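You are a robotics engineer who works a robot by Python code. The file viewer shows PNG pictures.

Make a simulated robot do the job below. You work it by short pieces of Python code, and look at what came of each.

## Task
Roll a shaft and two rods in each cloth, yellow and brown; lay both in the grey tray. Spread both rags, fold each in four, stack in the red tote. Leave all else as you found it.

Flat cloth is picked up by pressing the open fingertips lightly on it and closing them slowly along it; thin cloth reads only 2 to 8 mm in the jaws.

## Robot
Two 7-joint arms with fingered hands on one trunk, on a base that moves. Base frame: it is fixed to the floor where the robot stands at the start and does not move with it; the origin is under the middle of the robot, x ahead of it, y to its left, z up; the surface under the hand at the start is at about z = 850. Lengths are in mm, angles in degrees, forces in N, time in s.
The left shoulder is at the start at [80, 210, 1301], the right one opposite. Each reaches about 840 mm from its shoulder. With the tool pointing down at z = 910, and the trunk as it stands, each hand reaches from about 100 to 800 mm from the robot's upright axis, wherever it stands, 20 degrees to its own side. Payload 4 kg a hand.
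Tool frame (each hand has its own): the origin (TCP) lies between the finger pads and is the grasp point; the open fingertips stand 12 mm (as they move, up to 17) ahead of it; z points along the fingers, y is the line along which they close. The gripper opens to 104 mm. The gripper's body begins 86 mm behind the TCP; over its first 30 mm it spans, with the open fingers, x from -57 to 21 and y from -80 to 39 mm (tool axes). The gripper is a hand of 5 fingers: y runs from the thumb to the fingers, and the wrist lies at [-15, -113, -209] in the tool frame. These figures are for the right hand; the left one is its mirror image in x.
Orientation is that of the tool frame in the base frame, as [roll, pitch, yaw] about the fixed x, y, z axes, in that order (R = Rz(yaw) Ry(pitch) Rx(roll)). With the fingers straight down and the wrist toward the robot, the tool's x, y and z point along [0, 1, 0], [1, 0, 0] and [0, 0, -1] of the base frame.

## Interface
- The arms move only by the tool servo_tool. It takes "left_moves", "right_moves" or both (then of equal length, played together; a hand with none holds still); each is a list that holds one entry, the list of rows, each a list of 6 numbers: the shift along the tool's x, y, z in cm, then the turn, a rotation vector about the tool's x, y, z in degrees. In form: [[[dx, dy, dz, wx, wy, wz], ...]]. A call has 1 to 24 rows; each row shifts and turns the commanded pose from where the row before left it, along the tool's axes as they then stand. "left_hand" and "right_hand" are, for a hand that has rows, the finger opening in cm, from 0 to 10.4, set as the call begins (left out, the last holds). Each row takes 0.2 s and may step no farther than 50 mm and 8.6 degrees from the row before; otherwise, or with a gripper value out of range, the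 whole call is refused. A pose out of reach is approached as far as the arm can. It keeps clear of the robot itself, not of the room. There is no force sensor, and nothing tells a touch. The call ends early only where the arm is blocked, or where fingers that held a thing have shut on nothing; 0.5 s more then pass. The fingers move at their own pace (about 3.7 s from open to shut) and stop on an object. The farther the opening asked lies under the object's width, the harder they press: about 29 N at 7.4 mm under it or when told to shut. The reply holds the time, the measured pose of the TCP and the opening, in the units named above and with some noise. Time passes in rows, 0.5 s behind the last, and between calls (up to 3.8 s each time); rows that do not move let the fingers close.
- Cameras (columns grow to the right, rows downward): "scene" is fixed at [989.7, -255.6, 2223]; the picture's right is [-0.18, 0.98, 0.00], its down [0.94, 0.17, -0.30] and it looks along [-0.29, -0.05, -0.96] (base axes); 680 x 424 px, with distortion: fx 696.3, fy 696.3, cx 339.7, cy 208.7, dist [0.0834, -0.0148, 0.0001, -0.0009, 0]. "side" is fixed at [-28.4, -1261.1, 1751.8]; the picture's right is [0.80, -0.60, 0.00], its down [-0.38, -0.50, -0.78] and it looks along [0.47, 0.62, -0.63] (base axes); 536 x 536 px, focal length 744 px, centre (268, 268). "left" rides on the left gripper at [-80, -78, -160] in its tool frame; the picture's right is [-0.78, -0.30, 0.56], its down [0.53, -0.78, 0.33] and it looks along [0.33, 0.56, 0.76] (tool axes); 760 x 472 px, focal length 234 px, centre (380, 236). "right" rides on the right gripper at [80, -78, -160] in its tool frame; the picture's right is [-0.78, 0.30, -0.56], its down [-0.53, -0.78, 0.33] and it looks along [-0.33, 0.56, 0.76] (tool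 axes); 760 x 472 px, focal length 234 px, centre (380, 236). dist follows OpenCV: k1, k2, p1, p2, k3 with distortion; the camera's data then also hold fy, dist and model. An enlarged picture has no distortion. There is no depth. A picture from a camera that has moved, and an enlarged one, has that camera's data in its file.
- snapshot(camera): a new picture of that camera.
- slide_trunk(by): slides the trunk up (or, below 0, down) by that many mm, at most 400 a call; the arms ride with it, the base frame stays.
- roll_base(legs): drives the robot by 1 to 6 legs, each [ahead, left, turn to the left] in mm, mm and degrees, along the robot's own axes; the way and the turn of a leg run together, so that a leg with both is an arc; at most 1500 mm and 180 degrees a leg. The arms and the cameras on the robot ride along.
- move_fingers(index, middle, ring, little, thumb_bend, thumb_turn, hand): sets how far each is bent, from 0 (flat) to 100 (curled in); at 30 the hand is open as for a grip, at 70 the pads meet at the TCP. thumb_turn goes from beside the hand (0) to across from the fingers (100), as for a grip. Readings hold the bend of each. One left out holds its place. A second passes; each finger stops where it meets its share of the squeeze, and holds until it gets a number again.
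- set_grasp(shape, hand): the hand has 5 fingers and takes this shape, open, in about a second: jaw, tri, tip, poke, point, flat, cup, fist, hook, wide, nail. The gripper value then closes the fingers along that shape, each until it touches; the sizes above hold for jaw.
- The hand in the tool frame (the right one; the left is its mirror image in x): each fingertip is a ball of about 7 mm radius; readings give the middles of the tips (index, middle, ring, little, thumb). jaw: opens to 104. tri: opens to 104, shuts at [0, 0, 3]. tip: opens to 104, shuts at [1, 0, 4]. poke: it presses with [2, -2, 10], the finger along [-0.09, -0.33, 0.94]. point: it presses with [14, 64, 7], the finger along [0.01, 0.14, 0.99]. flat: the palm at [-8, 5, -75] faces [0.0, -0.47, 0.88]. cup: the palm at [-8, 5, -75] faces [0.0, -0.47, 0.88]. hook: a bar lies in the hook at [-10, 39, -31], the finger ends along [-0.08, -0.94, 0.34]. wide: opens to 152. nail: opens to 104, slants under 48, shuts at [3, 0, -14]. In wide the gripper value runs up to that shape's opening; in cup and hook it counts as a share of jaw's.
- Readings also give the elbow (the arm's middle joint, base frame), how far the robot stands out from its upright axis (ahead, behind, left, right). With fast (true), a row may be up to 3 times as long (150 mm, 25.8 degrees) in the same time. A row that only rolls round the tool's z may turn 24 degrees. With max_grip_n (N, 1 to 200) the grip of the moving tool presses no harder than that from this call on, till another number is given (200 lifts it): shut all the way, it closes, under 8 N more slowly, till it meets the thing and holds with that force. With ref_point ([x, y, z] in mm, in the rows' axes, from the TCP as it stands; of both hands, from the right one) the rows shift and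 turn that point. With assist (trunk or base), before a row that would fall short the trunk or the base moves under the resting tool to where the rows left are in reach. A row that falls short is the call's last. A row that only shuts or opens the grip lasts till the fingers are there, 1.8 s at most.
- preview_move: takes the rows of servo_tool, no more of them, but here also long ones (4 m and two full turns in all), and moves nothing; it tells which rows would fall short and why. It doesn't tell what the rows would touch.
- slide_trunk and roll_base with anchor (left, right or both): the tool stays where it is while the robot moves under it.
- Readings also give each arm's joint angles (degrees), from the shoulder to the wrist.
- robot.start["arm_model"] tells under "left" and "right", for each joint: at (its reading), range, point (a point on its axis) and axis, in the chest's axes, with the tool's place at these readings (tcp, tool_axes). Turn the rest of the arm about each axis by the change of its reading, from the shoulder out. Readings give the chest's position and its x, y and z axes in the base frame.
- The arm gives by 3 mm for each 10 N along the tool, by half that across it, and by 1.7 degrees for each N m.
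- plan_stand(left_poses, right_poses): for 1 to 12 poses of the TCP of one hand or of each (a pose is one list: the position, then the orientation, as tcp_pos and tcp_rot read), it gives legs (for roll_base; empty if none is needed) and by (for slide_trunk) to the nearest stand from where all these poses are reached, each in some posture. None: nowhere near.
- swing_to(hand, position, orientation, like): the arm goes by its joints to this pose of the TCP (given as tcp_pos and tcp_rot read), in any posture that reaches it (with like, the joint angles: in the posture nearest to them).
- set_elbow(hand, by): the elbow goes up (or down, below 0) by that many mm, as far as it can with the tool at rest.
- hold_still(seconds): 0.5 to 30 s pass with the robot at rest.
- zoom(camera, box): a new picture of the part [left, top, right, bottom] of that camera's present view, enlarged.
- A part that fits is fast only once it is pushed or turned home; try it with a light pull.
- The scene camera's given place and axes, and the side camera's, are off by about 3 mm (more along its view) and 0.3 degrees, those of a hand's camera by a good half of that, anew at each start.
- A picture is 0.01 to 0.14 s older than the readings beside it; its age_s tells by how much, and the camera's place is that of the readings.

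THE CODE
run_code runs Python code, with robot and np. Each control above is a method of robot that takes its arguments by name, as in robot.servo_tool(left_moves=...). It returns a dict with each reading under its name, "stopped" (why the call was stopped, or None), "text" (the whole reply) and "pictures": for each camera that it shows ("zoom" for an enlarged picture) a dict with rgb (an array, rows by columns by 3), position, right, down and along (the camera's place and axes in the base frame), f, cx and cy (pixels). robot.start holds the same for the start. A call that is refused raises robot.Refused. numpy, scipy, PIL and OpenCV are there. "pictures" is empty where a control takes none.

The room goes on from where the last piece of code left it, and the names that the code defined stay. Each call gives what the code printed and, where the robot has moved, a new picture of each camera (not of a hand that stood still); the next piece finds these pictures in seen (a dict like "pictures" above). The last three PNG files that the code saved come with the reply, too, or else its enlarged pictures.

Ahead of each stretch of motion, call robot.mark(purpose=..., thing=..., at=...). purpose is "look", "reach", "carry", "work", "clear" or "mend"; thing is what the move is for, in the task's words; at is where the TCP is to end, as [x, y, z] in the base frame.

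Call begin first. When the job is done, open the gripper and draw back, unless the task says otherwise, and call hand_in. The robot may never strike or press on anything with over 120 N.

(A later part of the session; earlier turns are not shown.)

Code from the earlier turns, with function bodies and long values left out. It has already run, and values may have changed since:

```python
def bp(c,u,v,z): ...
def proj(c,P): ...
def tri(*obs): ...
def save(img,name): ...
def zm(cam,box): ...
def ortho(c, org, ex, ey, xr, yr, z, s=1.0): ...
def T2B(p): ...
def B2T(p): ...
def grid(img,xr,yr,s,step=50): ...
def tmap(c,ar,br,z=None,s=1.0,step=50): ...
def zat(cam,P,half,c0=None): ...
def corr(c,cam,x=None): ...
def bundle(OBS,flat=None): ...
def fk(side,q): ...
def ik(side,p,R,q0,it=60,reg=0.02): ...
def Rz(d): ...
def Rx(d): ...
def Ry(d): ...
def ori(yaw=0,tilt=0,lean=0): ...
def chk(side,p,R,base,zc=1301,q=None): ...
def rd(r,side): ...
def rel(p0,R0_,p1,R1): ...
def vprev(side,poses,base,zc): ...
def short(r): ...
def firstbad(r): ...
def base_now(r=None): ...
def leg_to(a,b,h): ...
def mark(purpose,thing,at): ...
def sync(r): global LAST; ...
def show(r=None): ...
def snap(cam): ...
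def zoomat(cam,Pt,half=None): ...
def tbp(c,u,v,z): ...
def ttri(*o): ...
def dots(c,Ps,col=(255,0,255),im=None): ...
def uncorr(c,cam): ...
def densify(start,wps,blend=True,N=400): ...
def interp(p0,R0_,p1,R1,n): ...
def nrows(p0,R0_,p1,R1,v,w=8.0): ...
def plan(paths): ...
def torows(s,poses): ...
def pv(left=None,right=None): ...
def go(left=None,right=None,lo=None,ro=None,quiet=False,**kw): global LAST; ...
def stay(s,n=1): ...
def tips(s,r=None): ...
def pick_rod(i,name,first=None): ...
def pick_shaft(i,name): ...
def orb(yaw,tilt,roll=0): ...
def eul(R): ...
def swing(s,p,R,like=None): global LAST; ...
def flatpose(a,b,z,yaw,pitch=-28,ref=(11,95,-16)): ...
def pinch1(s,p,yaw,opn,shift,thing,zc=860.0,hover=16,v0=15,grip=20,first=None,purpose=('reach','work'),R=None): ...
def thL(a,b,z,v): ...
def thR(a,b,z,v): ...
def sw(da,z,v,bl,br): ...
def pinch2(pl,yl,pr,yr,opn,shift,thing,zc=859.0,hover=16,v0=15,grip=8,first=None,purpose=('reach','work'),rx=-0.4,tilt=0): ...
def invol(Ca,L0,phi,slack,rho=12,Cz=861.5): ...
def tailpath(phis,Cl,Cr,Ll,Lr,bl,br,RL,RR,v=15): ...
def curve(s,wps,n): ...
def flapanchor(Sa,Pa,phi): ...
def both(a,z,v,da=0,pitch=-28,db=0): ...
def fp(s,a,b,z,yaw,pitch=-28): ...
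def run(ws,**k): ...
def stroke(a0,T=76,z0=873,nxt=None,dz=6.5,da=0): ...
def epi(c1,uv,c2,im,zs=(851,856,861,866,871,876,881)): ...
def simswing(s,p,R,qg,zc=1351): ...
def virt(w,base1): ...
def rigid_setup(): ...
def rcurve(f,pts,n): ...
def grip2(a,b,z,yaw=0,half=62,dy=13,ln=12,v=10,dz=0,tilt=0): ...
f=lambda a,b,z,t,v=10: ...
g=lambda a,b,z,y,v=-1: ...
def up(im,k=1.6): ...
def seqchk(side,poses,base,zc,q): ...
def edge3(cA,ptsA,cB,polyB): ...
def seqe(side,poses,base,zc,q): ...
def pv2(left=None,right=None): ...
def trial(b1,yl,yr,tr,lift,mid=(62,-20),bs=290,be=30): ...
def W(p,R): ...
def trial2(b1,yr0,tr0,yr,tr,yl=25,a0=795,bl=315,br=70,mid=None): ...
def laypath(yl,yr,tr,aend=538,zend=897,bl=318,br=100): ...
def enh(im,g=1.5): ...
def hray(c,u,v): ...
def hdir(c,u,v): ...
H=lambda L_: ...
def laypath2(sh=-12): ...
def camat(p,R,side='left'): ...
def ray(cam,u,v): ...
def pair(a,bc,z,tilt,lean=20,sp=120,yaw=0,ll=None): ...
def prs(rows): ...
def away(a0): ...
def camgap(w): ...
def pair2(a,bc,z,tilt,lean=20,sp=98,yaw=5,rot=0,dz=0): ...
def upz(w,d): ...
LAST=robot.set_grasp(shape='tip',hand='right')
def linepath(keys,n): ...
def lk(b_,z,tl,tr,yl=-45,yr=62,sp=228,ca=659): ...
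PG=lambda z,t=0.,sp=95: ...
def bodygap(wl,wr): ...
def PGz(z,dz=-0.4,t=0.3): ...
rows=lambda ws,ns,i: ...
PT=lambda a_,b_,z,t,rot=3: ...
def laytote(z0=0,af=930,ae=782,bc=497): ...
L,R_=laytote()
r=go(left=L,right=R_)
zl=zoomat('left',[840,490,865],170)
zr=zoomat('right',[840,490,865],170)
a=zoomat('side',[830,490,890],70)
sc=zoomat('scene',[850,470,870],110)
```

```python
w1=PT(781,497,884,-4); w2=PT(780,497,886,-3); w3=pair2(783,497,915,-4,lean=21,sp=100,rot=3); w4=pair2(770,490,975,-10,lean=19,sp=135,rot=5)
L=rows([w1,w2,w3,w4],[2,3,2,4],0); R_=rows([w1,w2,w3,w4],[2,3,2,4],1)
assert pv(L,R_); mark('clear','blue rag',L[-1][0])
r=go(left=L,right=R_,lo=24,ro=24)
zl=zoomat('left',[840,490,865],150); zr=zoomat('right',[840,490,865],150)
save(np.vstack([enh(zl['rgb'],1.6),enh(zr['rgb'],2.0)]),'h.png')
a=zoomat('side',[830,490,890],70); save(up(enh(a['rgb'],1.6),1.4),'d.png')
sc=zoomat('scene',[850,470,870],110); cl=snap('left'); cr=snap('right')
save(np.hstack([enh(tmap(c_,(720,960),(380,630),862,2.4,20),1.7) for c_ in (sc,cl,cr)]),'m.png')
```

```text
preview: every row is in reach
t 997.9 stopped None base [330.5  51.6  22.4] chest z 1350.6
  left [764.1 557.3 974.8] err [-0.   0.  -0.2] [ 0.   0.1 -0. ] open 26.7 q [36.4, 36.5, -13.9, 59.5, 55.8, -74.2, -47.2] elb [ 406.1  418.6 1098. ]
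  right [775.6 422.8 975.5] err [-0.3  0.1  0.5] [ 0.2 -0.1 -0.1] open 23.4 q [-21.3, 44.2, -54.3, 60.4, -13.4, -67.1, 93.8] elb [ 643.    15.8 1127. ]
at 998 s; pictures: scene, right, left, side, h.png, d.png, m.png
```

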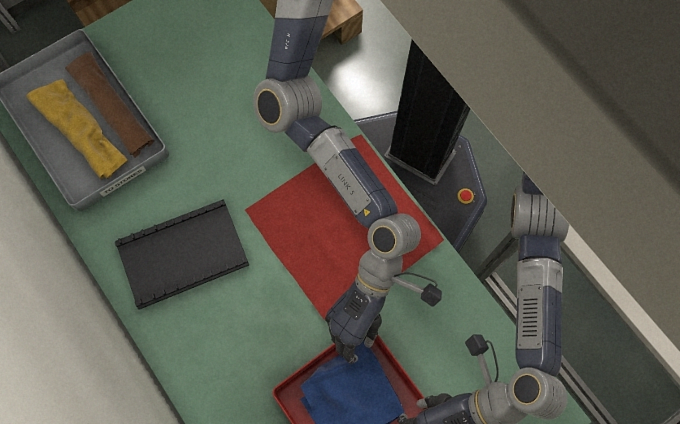

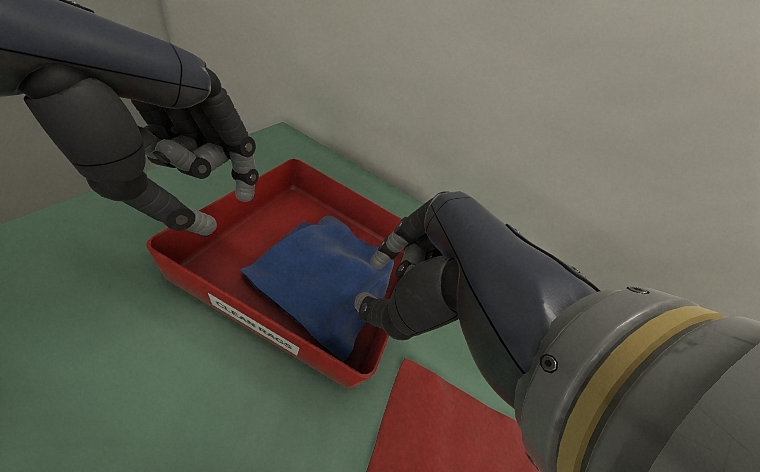

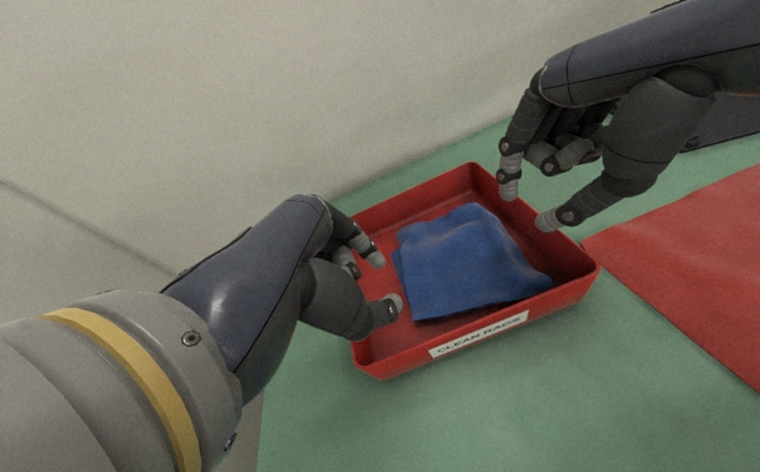

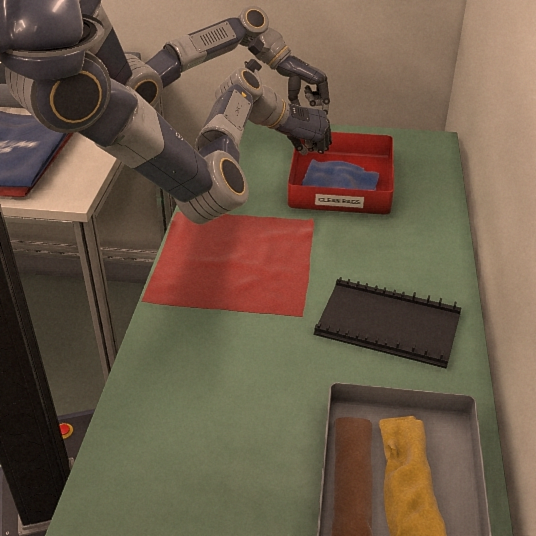

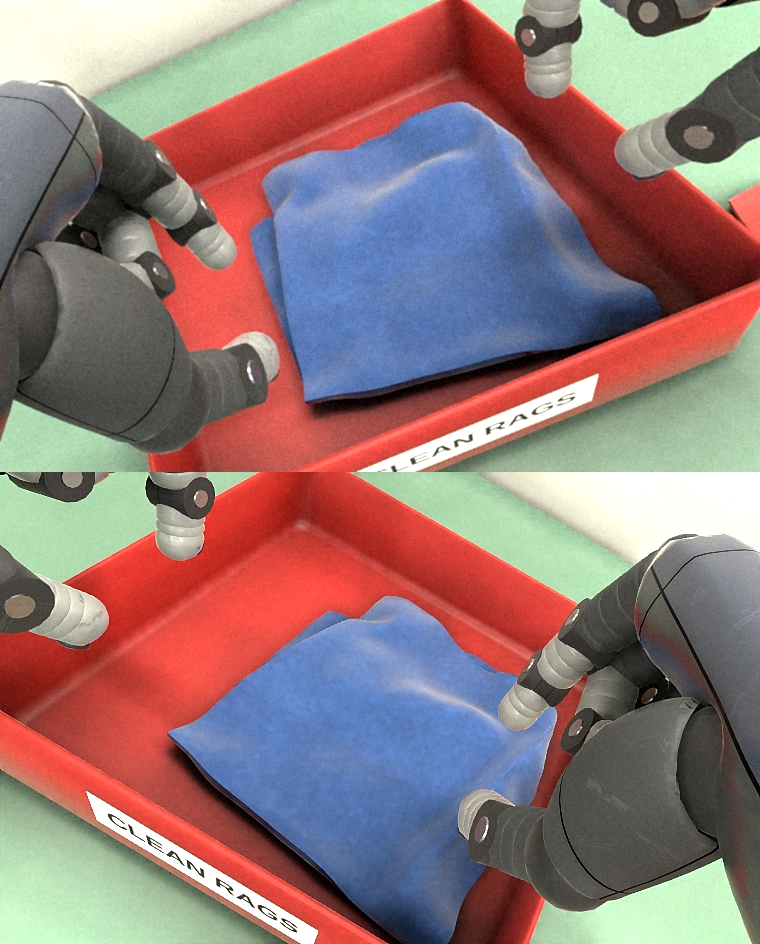

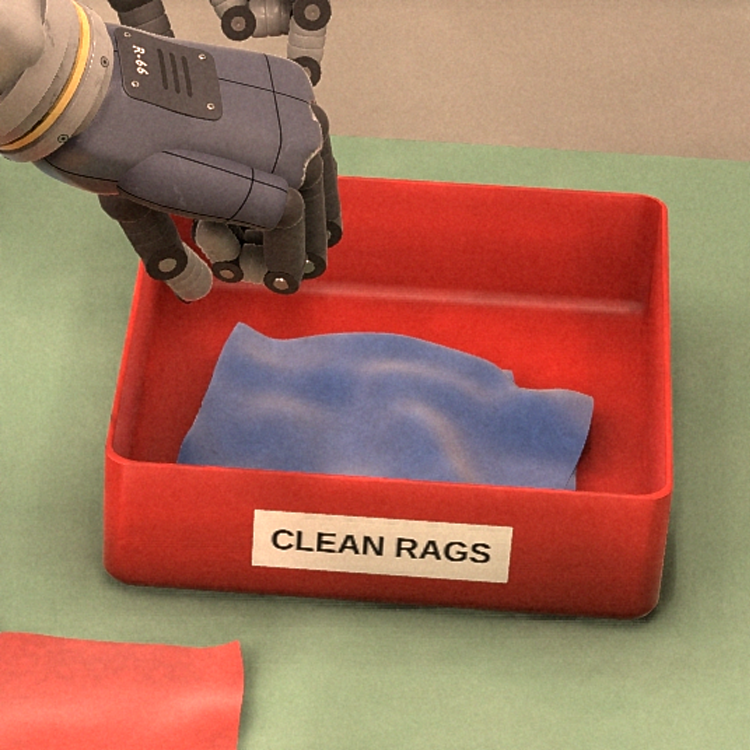

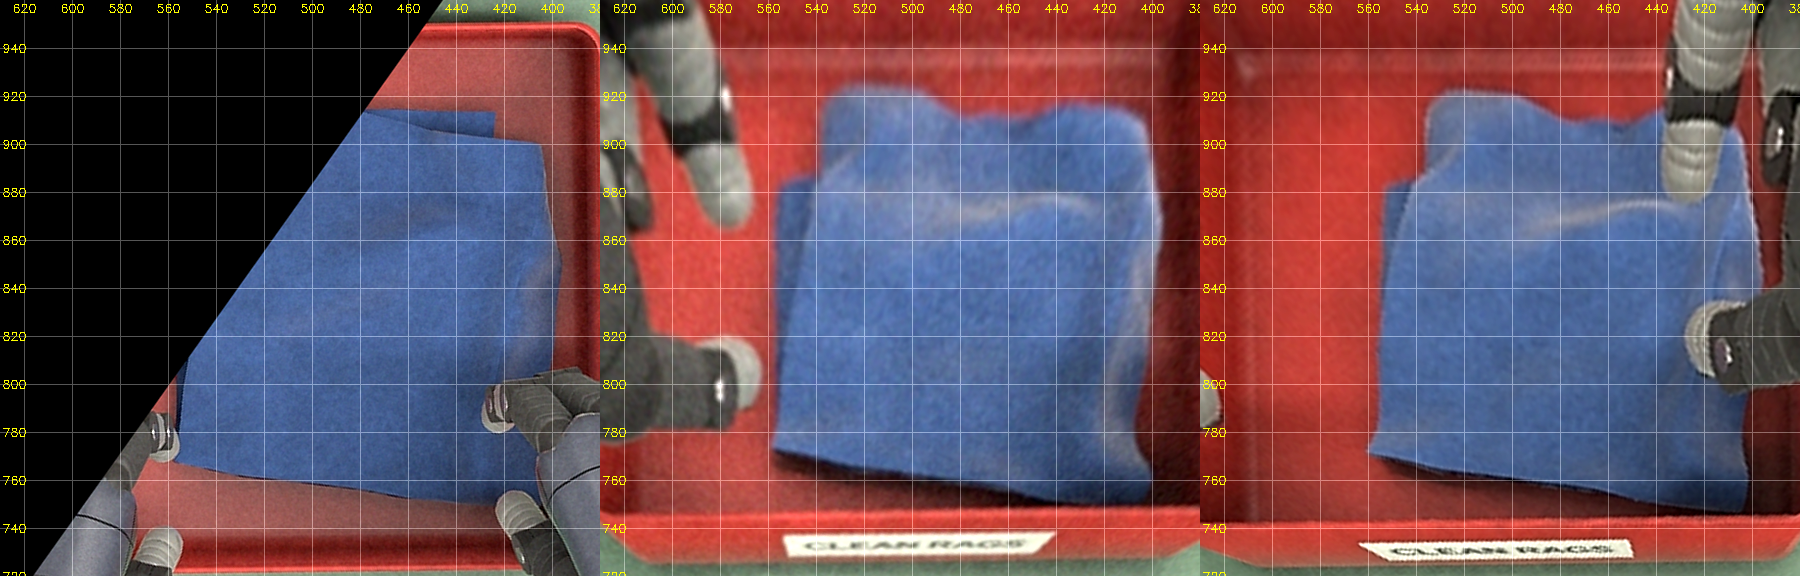

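```python
a=zoomat('side',[647,193,851],100); sc=zoomat('scene',[647,193,851],130)
save(np.hstack([enh(tmap(c_,(480,820),(20,370),851,2.2,20),1.4) for c_ in (a,sc)]),'m.png')
def t2(b_,z,roll=0,an=518,af=778): return (W([an,b_,z],orb(-90,0,roll)),W([af,b_,z],orb(90,0,roll)))
mid=(W([640,380,990],orb(-50,-8,-10)),W([770,290,975],orb(50,-5,10)))
ws=[mid,t2(193,900),t2(193,860),t2(193,1000),t2(180,985,-4),t2(250,925,-12),t2(312,877,-15),t2(320,920,-4)]
mid2=(W([590,350,940],orb(-45,0,-14)),W([720,200,950],orb(45,0,14)))
ws+=[mid2,pair2(647,260,895,0,lean=21,sp=96),pair2(647,260,861,0,lean=21,sp=96),pair2(660,270,1000,-8,lean=21,sp=96),pair2(720,330,1095,-22,lean=21,sp=96)]
ws+=[PT(878,497,1100,-28),PT(930,485,1015,-30),PT(782,485,900,-6)]
r=pv2([w[0] for w in ws],[w[1] for w in ws])
ql=seqe('left',[(w[0][0],w[0][1]) for w in ws],base_now(),1351,LAST['left_joint angles'])
qr=seqe('right',[(w[1][0],w[1][1]) for w in ws],base_now(),1351,LAST['right_joint angles'])
```

```text
preview: every row is in reach
    left [640. 380. 990.] [57, 16, -40, 96, 61, -99, -73] e0 elb [ 323.  347. 1059.] wr [ 550.  510. 1169.]
    left [518. 193. 900.] [27, -16, -33, 108, 28, -104, -102] e0 elb [ 251.  211. 1066.] wr [ 533.  306. 1109.]
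    left [518. 193. 860.] [14, -15, -22, 100, 30, -96, -104] e0 elb [ 243.  227. 1065.] wr [ 533.  306. 1069.]
    left [ 518.  193. 1000.] [-4, -5, -10, 122, 41, -114, -79] e15 elb [ 279.  266. 1054.] wr [ 533.  307. 1209.]
    left [518. 180. 985.] [-20, -7, 6, 119, 45, -111, -81] e0 elb [ 264.  272. 1056.] wr [ 533.  308. 1186.]
    left [518. 250. 925.] [-36, -8, 40, 102, 53, -113, -103] e0 elb [ 265.  277. 1056.] wr [ 533.  404. 1106.]
    left [518. 312. 877.] [-15, 2, 37, 84, 39, -114, -125] e38 elb [ 320.  264. 1051.] wr [ 533.  477. 1051.]
    left [518. 320. 920.] [-18, 0, 35, 100, 37, -114, -115] e47 elb [ 307.  264. 1051.] wr [ 533.  449. 1123.]
    left [590. 350. 940.] [-6, 4, 33, 96, 46, -107, -79] e0 elb [ 330.  267. 1051.] wr [ 520.  489. 1121.]
    left [647. 308. 895.] [-17, -6, 23, 97, 41, -69, -33] e0 elb [ 272.  264. 1055.] wr [ 535.  406. 1081.]
    left [647. 308. 861.] [-17, -7, 23, 91, 43, -64, -38] e0 elb [ 270.  264. 1055.] wr [ 535.  406. 1047.]
    left [ 660.  318. 1000.] [-16, -3, 27, 111, 43, -80, -29] e0 elb [ 292.  264. 1052.] wr [ 523.  416. 1169.]
    left [ 720.  378. 1095.] [-4, 15, 27, 107, 49, -88, -35] e0 elb [ 384.  288. 1057.] wr [ 547.  476. 1226.]
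    left [ 875.  545. 1100.] [12, 51, 24, 50, 47, -75, -58] e0 elb [ 511.  396. 1150.] wr [ 684.  633. 1212.]
    left [ 927.  533. 1015.] [13, 57, 26, 20, 53, -59, -79] e0 elb [ 526.  410. 1175.] wr [ 733.  621. 1121.]
    left [779. 533. 900.] [18, 40, 16, 41, 39, -72, -61] e0 elb [ 461.  389. 1109.] wr [ 644.  624. 1074.]
    right [770. 290. 975.] [21, 30, -71, 91, 8, -56, 32] e0 elb [ 627. -126. 1089.] wr [ 691.  160. 1158.]
    right [778. 193. 900.] [40, 41, -86, 79, 62, -53, -36] e0 elb [ 663. -191. 1125.] wr [ 793.   80. 1109.]
    right [778. 193. 860.] [38, 36, -83, 72, 61, -50, -43] e0 elb [ 644. -179. 1107.] wr [ 793.   80. 1069.]
    right [ 778.  193. 1000.] [39, 47, -78, 91, 63, -66, -27] e0 elb [ 685. -193. 1145.] wr [ 793.   80. 1209.]
    right [778. 180. 985.] [39, 48, -80, 90, 61, -67, -26] e0 elb [ 688. -195. 1149.] wr [ 793.   81. 1202.]
    right [778. 250. 925.] [16, 51, -77, 69, 58, -63, -21] e0 elb [ 713. -107. 1159.] wr [ 793.  183. 1153.]
    right [778. 312. 877.] [-4, 54, -72, 45, 61, -56, -24] e0 elb [ 704.  -24. 1169.] wr [ 793.  257. 1108.]
    right [778. 320. 920.] [6, 50, -70, 59, 60, -53, -25] e0 elb [ 705.  -65. 1155.] wr [ 793.  221. 1137.]
    right [720. 200. 950.] [68, 26, -113, 107, 8, -50, 36] e0 elb [ 568. -224. 1086.] wr [ 650.   61. 1131.]
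    right [647. 212. 895.] [46, 24, -123, 100, -22, -75, 111] e0 elb [ 599. -180. 1083.] wr [ 535.  114. 1082.]
    right [647. 212. 861.] [43, 25, -124, 93, -23, -71, 117] e0 elb [ 606. -176. 1085.] wr [ 535.  114. 1048.]
    right [ 660.  222. 1000.] [40, 16, -108, 112, -31, -86, 91] e0 elb [ 561. -156. 1065.] wr [ 523.  124. 1169.]
    right [ 720.  282. 1095.] [-9, 23, -57, 106, -38, -90, 78] e0 elb [ 582.  -71. 1071.] wr [ 547.  184. 1226.]
    right [ 881.  449. 1100.] [-23, 55, -46, 52, -26, -61, 88] e0 elb [ 661.   46. 1168.] wr [ 700.  341. 1212.]
    right [ 933.  437. 1015.] [-23, 54, -47, 33, -37, -45, 103] e0 elb [ 656.   46. 1163.] wr [ 748.  329. 1121.]
    right [785. 437. 900.] [-32, 44, -38, 39, -21, -51, 98] e0 elb [ 606.   40. 1123.] wr [ 659.  332. 1074.]
at 998 s; pictures: scene, side, m.png
```

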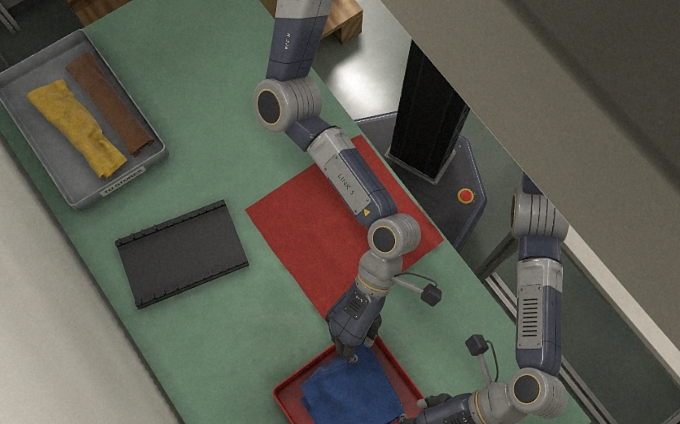

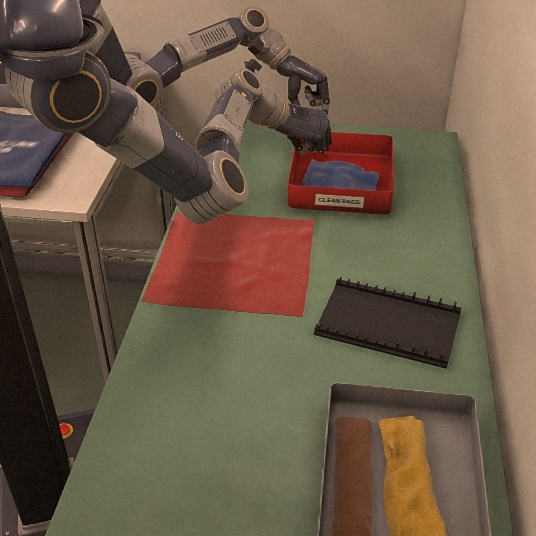

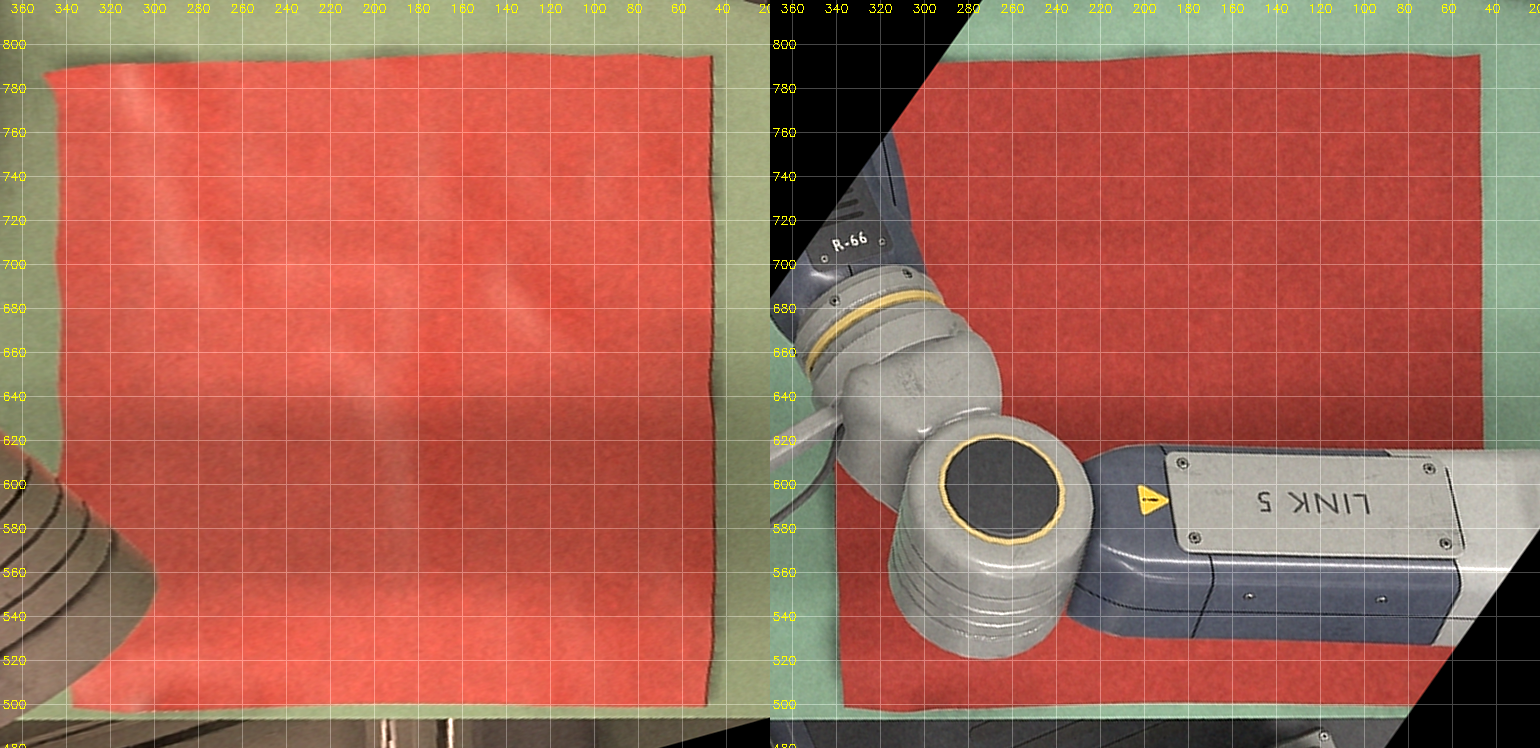

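```python
RLr=orb(-89.5,0)@Rx(-0.3); RRr=orb(90.5,0)@Rx(-0.3)
pl=np.array([514,192.5,860.2]); pr=np.array([779,195.5,859.6])
L=curve('left',[([650,440,1000],orb(-40,-8,-12),0),([530,240,955],orb(-82,0,-2),0),(pl+[0,0,28],RLr,0)],21)
R_=curve('right',[([775,330,985],orb(40,-6,12),0),([779,215,945],orb(84,0,2),0),(pr+[0,0,28],RRr,0)],21)
print([round(bodygap(l,r_)) for l,r_ in zip(L,R_)]); print([tuple(w[0].round().astype(int).tolist()) for w in R_[:14]])
assert pv(L,R_); mark('reach','red rag',pl)
r=go(left=L,right=R_,lo=46,ro=46); print(r['stands out'],tips('left')[[0,4]],tips('right')[[0,4]])
cl=snap('left'); cr=snap('right'); a=zoomat('side',[647,193,851],100)
save(np.hstack([enh(tmap(c_,(480,820),(20,370),851,1.6,20),1.4) for c_ in (cl,cr,a)]),'m.png')
```

```text
[105, 111, 120, 131, 137, 138, 142, 146, 150, 151, 152, 157, 164, 174, 185, 196, 200, 202, 203, 204, 205]
[(776, 416, 976), (776, 408, 977), (776, 397, 978), (776, 386, 979), (775, 373, 980), (775, 360, 981), (775, 345, 980), (776, 331, 979), (776, 316, 977), (776, 301, 974), (777, 286, 970), (777, 272, 965), (777, 259, 960), (778, 245, 954)]
preview: every row is in reach
t 1003.4 stopped None base [330.5  51.6  22.4] chest z 1350.0
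  left [514.9 191.3 888.1] err [ 0.9 -1.2 -0.1] [ 0.  -0.1  0.3] open 45.6 q [31.5, -19.4, -33.7, 107.3, 24.9, -103.3, -106.7] elb [ 250.2  190.3 1073. ]
  right [777.9 196.3 887.3] err [-1.1  0.8 -0.3] [ 0.3 -0.1  0. ] open 44.4 q [40.7, 41.5, -89.3, 78.2, 63.5, -49.2, -36.7] elb [ 669.8 -192.5 1125. ]
[530.0, 270.0, 300.0, 430.0] [[515.3 160.6 885.2]
 [514.2 222.3 885.1]] [[776.  225.3 883.6]
 [778.5 165.7 883.9]]
at 1003 s; pictures: scene, right, left, side, m.png
```

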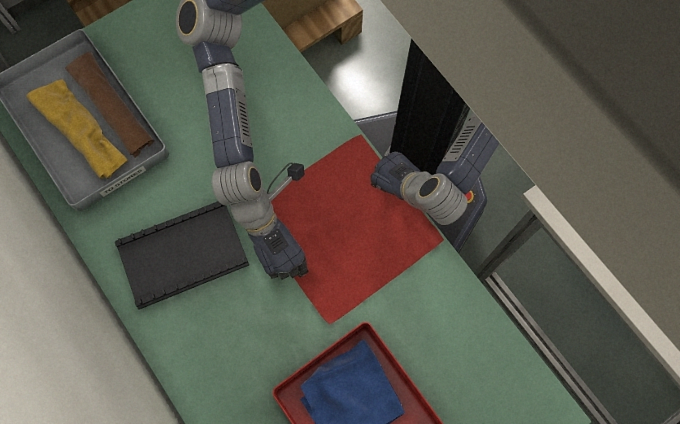

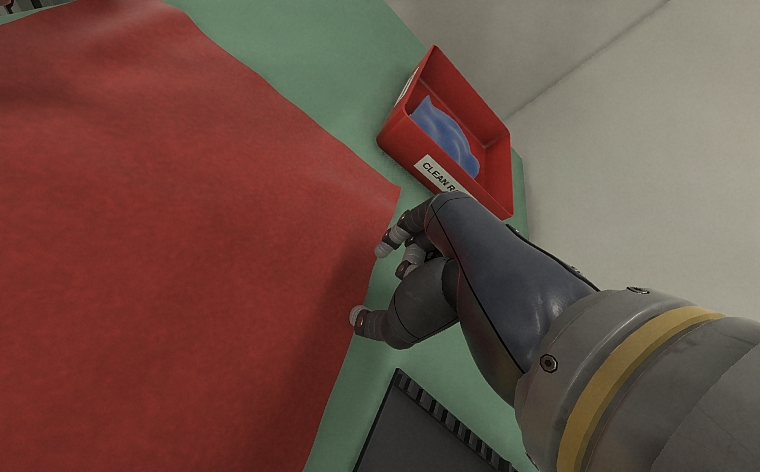

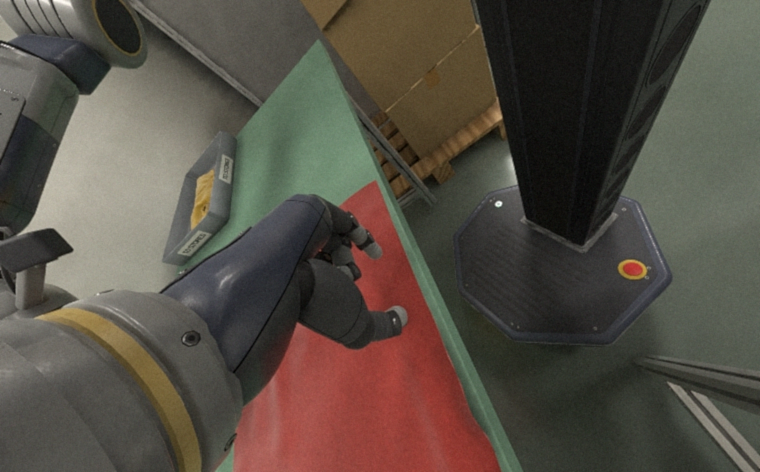

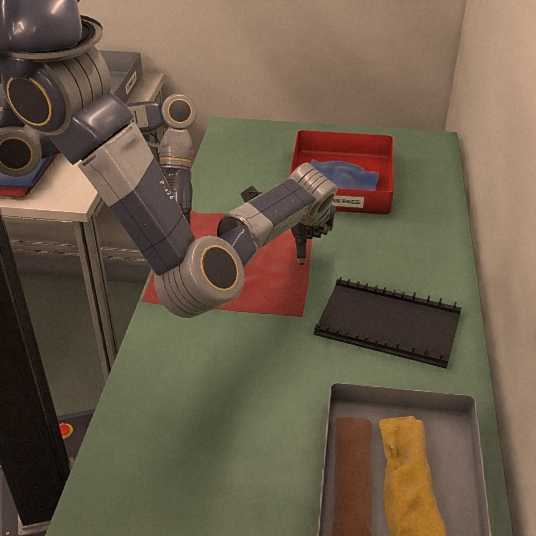

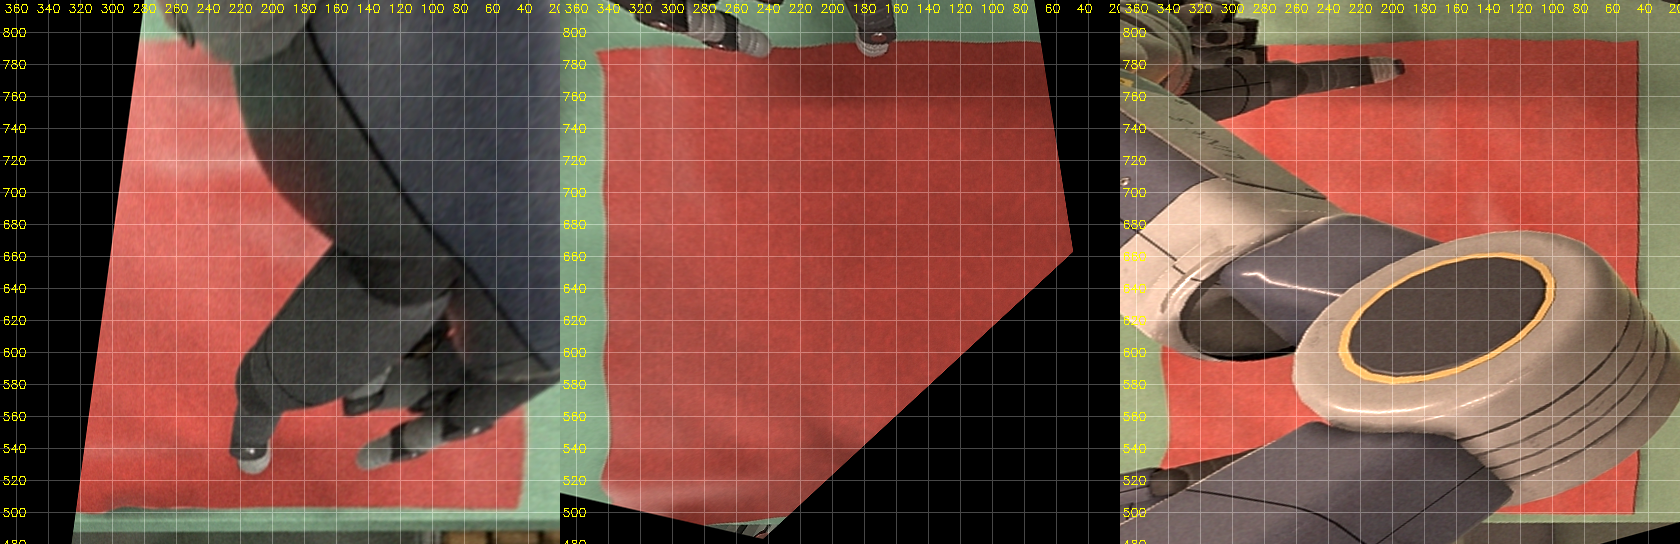

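```python
pl=np.array([514.5,193.5,859.6]); pr=np.array([779.5,194.8,859.1])
go(left=[(pl+[0,0,13],RLr,-2),(pl+[0,0,5],RLr,-1),(pl,RLr,-2)],right=[(pr+[0,0,13],RRr,-2),(pr+[0,0,5],RRr,-1),(pr,RRr,-2)])
print(tips('left')[[0,4]],tips('right')[[0,4]])
mark('work','red rag',pl)
go(left=[(pl+[0,0,.3],RLr,-12),(pl+[0,0,.3],RLr,-1)],right=[(pr+[0,0,.3],RRr,-12),(pr+[0,0,.3],RRr,-1)],lo=0,ro=0,max_grip_n=6.5)
print(tips('left')[[0,4]],tips('right')[[0,4]])
zl=zoomat('left',pl,70); zr=zoomat('right',pr,70)
save(np.hstack([enh(zl['rgb'],1.4),enh(zr['rgb'],1.8)]),'h.png')
sc=zoomat('scene',[647,193,851],130); save(enh(tmap(sc,(480,820),(20,370),851,2.2,20),1.4),'m.png')
```

```text
t 1004.8 stopped None base [330.5  51.6  22.4] chest z 1350.3
  left [515.2 192.  862. ] err [ 0.7 -1.5  2.4] [ 0.2 -0.2  0.3] open 46.2 q [30.9, -19.3, -32.3, 102.4, 24.6, -99.0, -109.6] elb [ 249.5  191.  1073. ]
  right [778.8 196.2 862.3] err [-0.7  1.4  3.2] [ 0.3 -0.2  0. ] open 45.0 q [39.5, 39.6, -89.1, 73.5, 64.4, -46.4, -40.6] elb [ 663.6 -186.1 1119. ]
[[515.6 161.3 859. ]
 [514.4 223.  859.1]] [[776.9 225.1 858.6]
 [779.4 165.5 858.9]]
t 1009.7 stopped None base [330.5  51.6  22.4] chest z 1350.1
  left [515.2 192.  863.2] err [ 0.7 -1.5  3.3] [ 0.1 -0.2  0.3] open 0.0 q [31.0, -19.2, -32.3, 102.5, 24.8, -99.3, -109.5] elb [ 249.5  191.  1072.1]
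  right [778.9 195.9 862.7] err [-0.6  1.1  3.3] [ 0.3 -0.2  0. ] open 0.0 q [39.5, 39.6, -89.1, 73.5, 64.4, -46.4, -40.6] elb [ 663.6 -186.1 1119. ]
[[514.2 188.1 859.7]
 [515.9 206.1 859. ]] [[776.4 198.4 859.7]
 [778.8 184.  859.1]]
at 1010 s; pictures: scene, right, left, side, h.png, m.png
```

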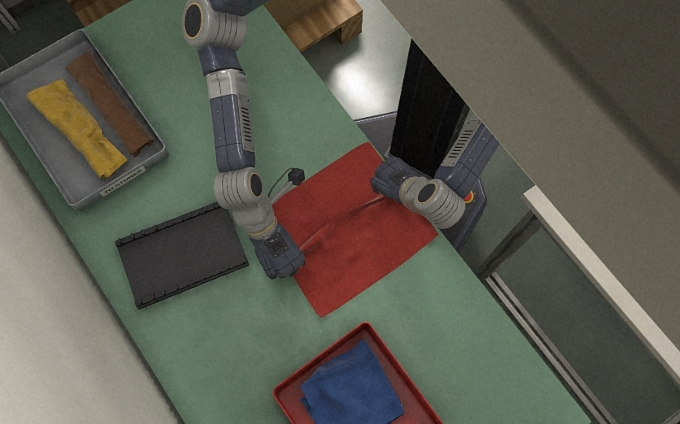

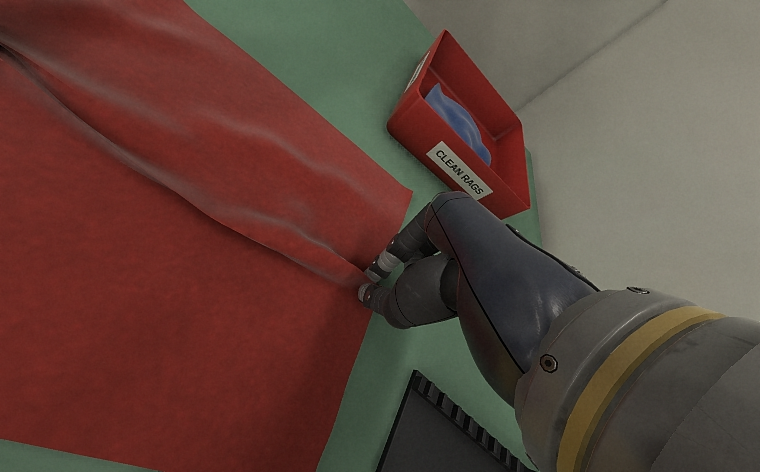

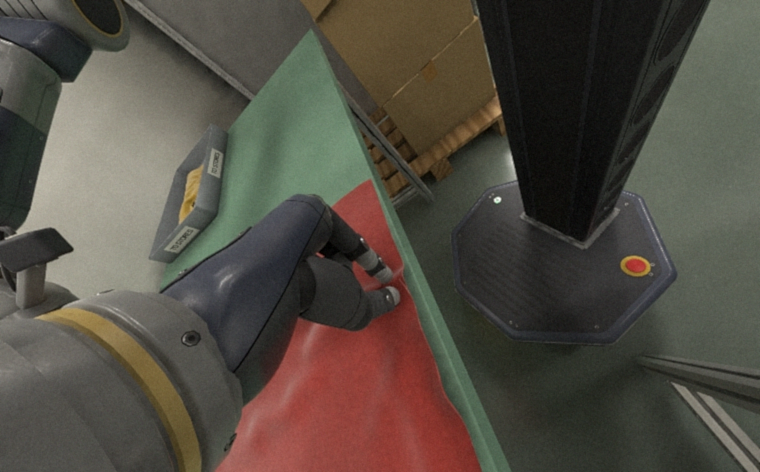

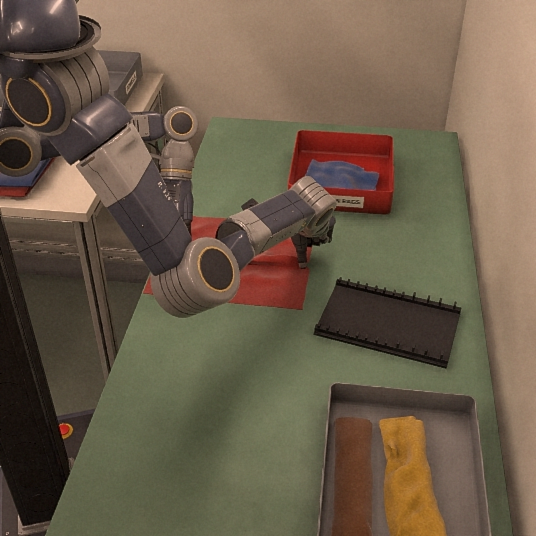

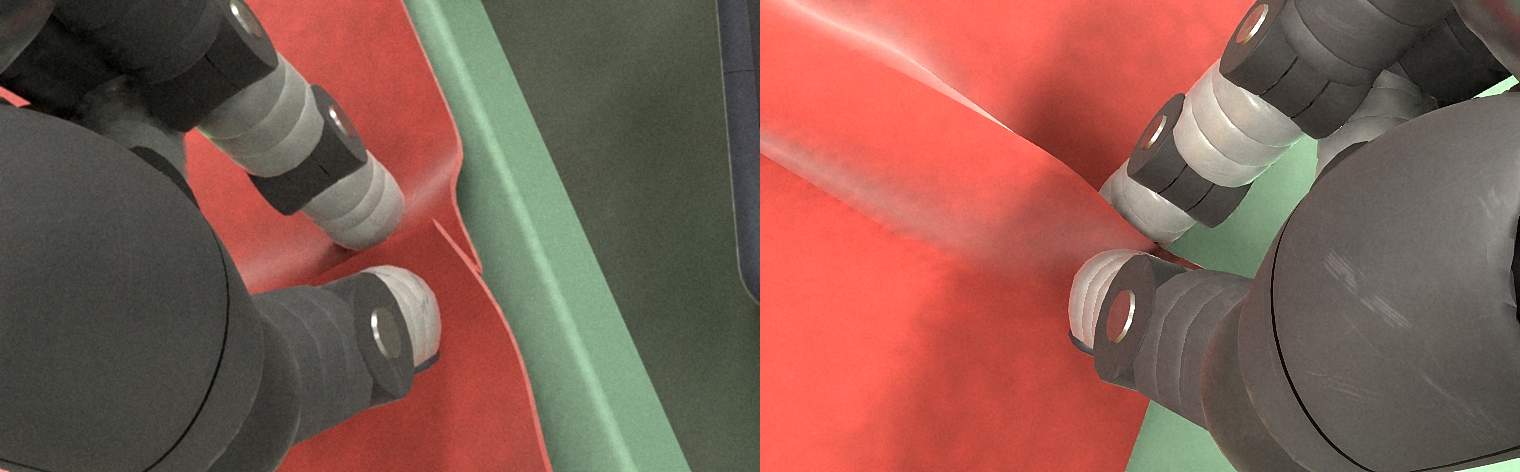

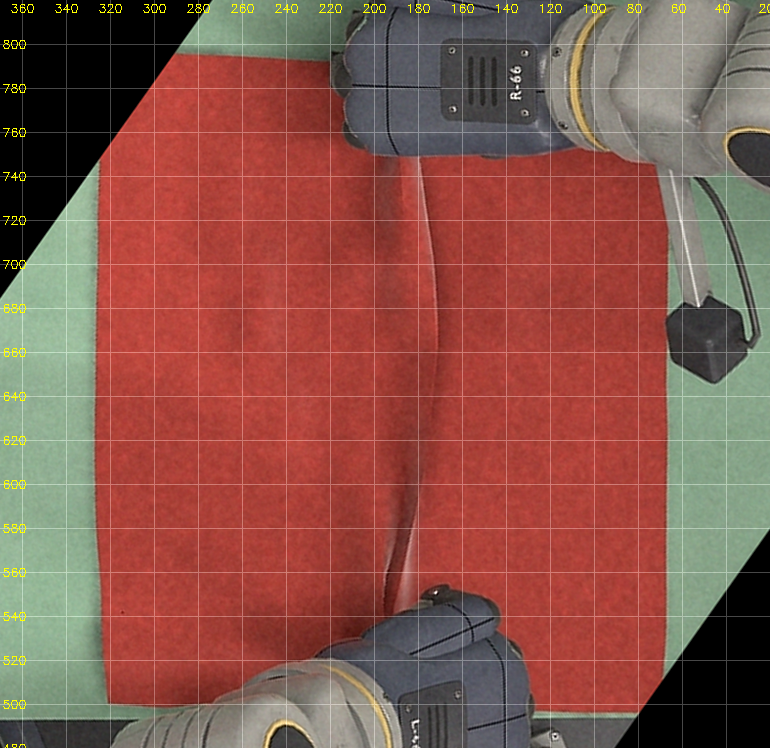

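```python
go(left=[(pl+[0,0,.3],RLr,-2),(pl+[0,0,7],RLr,-2),(pl+[0,0,30],RLr,-3)],right=[(pr+[0,0,.3],RRr,-2),(pr+[0,0,7],RRr,-2),(pr+[0,0,30],RRr,-3)],lo=0,ro=0,max_grip_n=10)
print(tips('left')[[0,4]],tips('right')[[0,4]])
zl=zoomat('left',pl+[0,0,25],80); zr=zoomat('right',pr+[0,0,25],80)
save(np.hstack([enh(zl['rgb'],1.3),enh(zr['rgb'],1.6)]),'h.png')
sc=zoomat('scene',[647,193,851],130); save(enh(tmap(sc,(480,820),(20,370),851,2.2,20),1.4),'m.png')
```

```text
t 1011.6 stopped None base [330.5  51.6  22.4] chest z 1350.0
  left [515.3 192.9 889.2] err [ 0.8 -0.6 -0.4] [ 0.  -0.1  0.3] open 0.0 q [30.5, -18.9, -32.9, 107.4, 25.5, -103.4, -106.3] elb [ 249.5  192.4 1072. ]
  right [778.5 195.2 889.1] err [-1.   0.4  0. ] [ 0.2 -0.1  0. ] open 0.0 q [40.9, 41.1, -88.5, 78.4, 63.1, -50.0, -36.9] elb [ 667.  -192.5 1124. ]
[[510.8 190.7 884.9]
 [516.2 205.8 886.7]] [[775.9 196.3 886.1]
 [781.1 184.7 885.6]]
at 1013 s; pictures: scene, right, left, side, h.png, m.png
```

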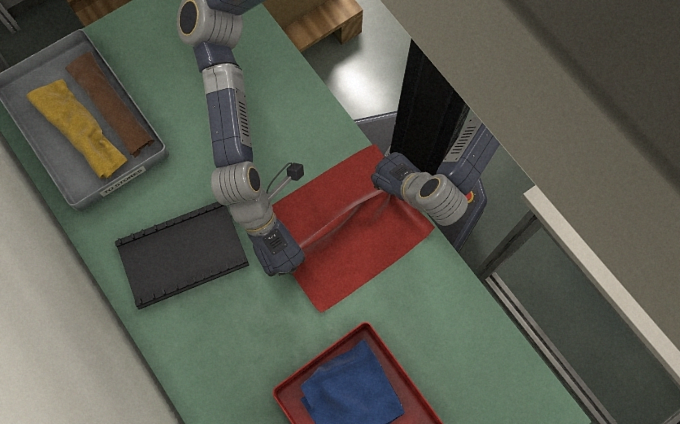

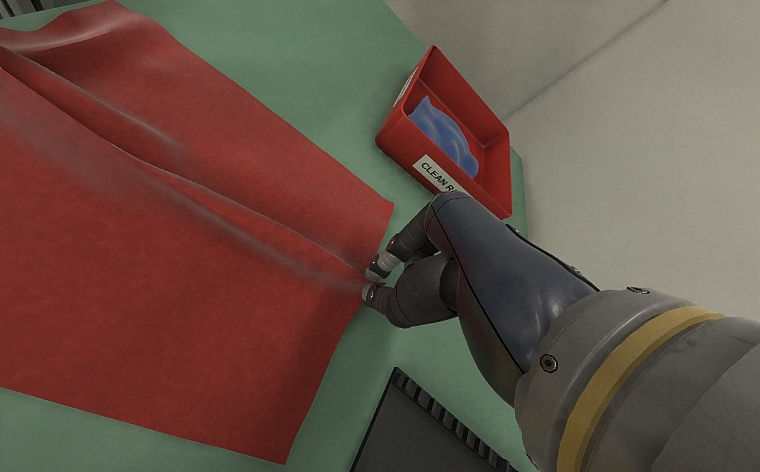

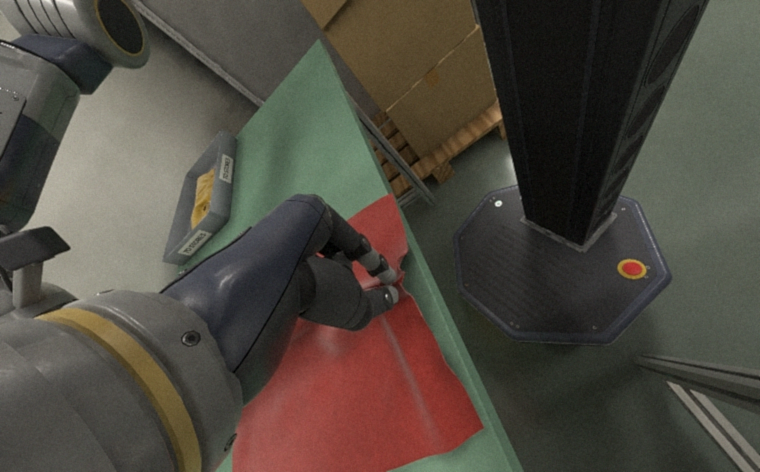

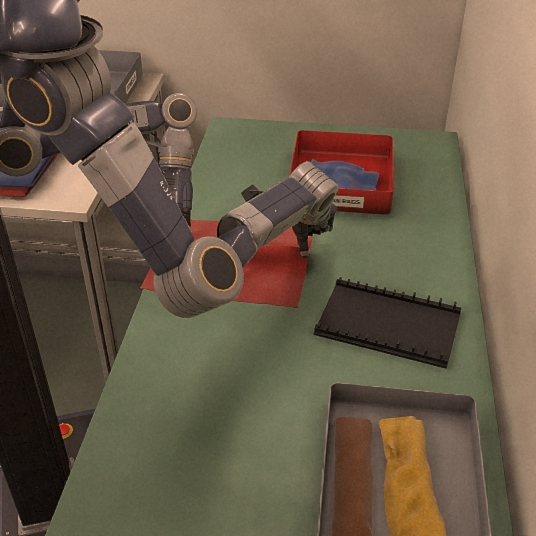

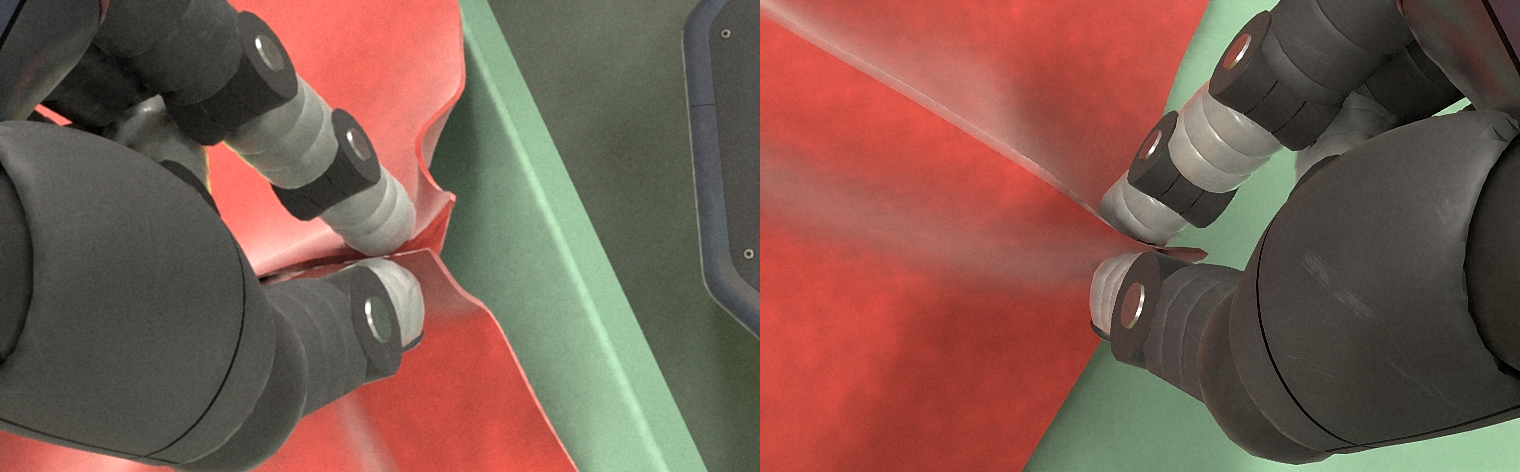

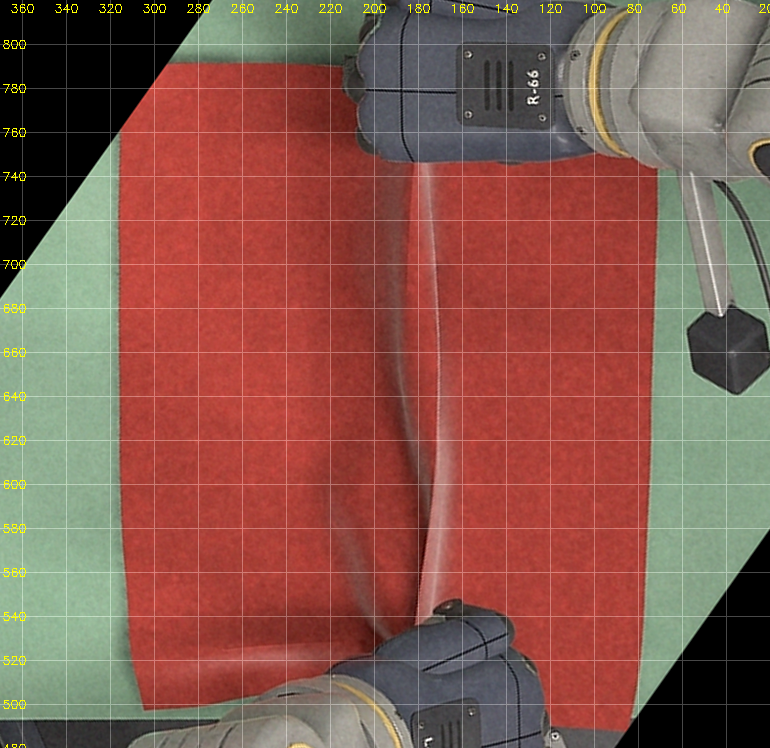

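```python
L=curve('left',[([520,190,945],RLr,0),([524,172,1008],orb(-88,0,-4),0)],11)
R_=curve('right',[([787,191,945],RRr,0),([792,172,1008],orb(88,0,-4),0)],11)
ws=[t2(170,985,-7,524,792),t2(205,955,-11,524,792),t2(255,912,-14,524,792),t2(297,877,-15,524,792)]
assert pv(L+[w[0] for w in ws],R_+[w[1] for w in ws]); mark('work','red rag',L[-1][0])
r=go(left=L,right=R_); print(r['stands out'],tips('left')[[0,4]],tips('right')[[0,4]])
a=zoomat('side',[655,175,930],100); save(enh(a['rgb'],1.4),'d.png')
b=zoomat('scene',[655,175,930],110); save(enh(b['rgb'],1.4),'s.png')
zl=zoomat('left',[560,175,930],170); zr=zoomat('right',[720,175,930],170)
save(np.hstack([enh(zl['rgb'],1.4),enh(zr['rgb'],1.6)]),'h.png')
```

```text
preview: every row is in reach
t 1018.5 stopped None base [330.5  51.6  22.4] chest z 1350.0
  left [ 525.4  171.5 1007.3] err [ 1.4 -0.5 -0.7] [-0.1 -0.   0.1] open 0.0 q [16.4, -6.6, -30.5, 122.8, 42.3, -115.3, -77.0] elb [ 280.   252.8 1054. ]
  right [ 790.9  173.  1008.3] err [-1.1  1.   0.3] [0.3 0.2 0.3] open 0.0 q [41.5, 53.9, -82.0, 92.9, 65.5, -66.8, -21.2] elb [ 708.5 -207.9 1171. ]
[540.0, 270.0, 290.0, 460.0] [[ 520.9  168.8 1003.2]
 [ 526.   184.2 1004. ]] [[ 787.9  172.7 1004.5]
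 [ 794.6  162.5 1006.7]]
at 1019 s; pictures: scene, right, left, side, d.png, s.png, h.png
```

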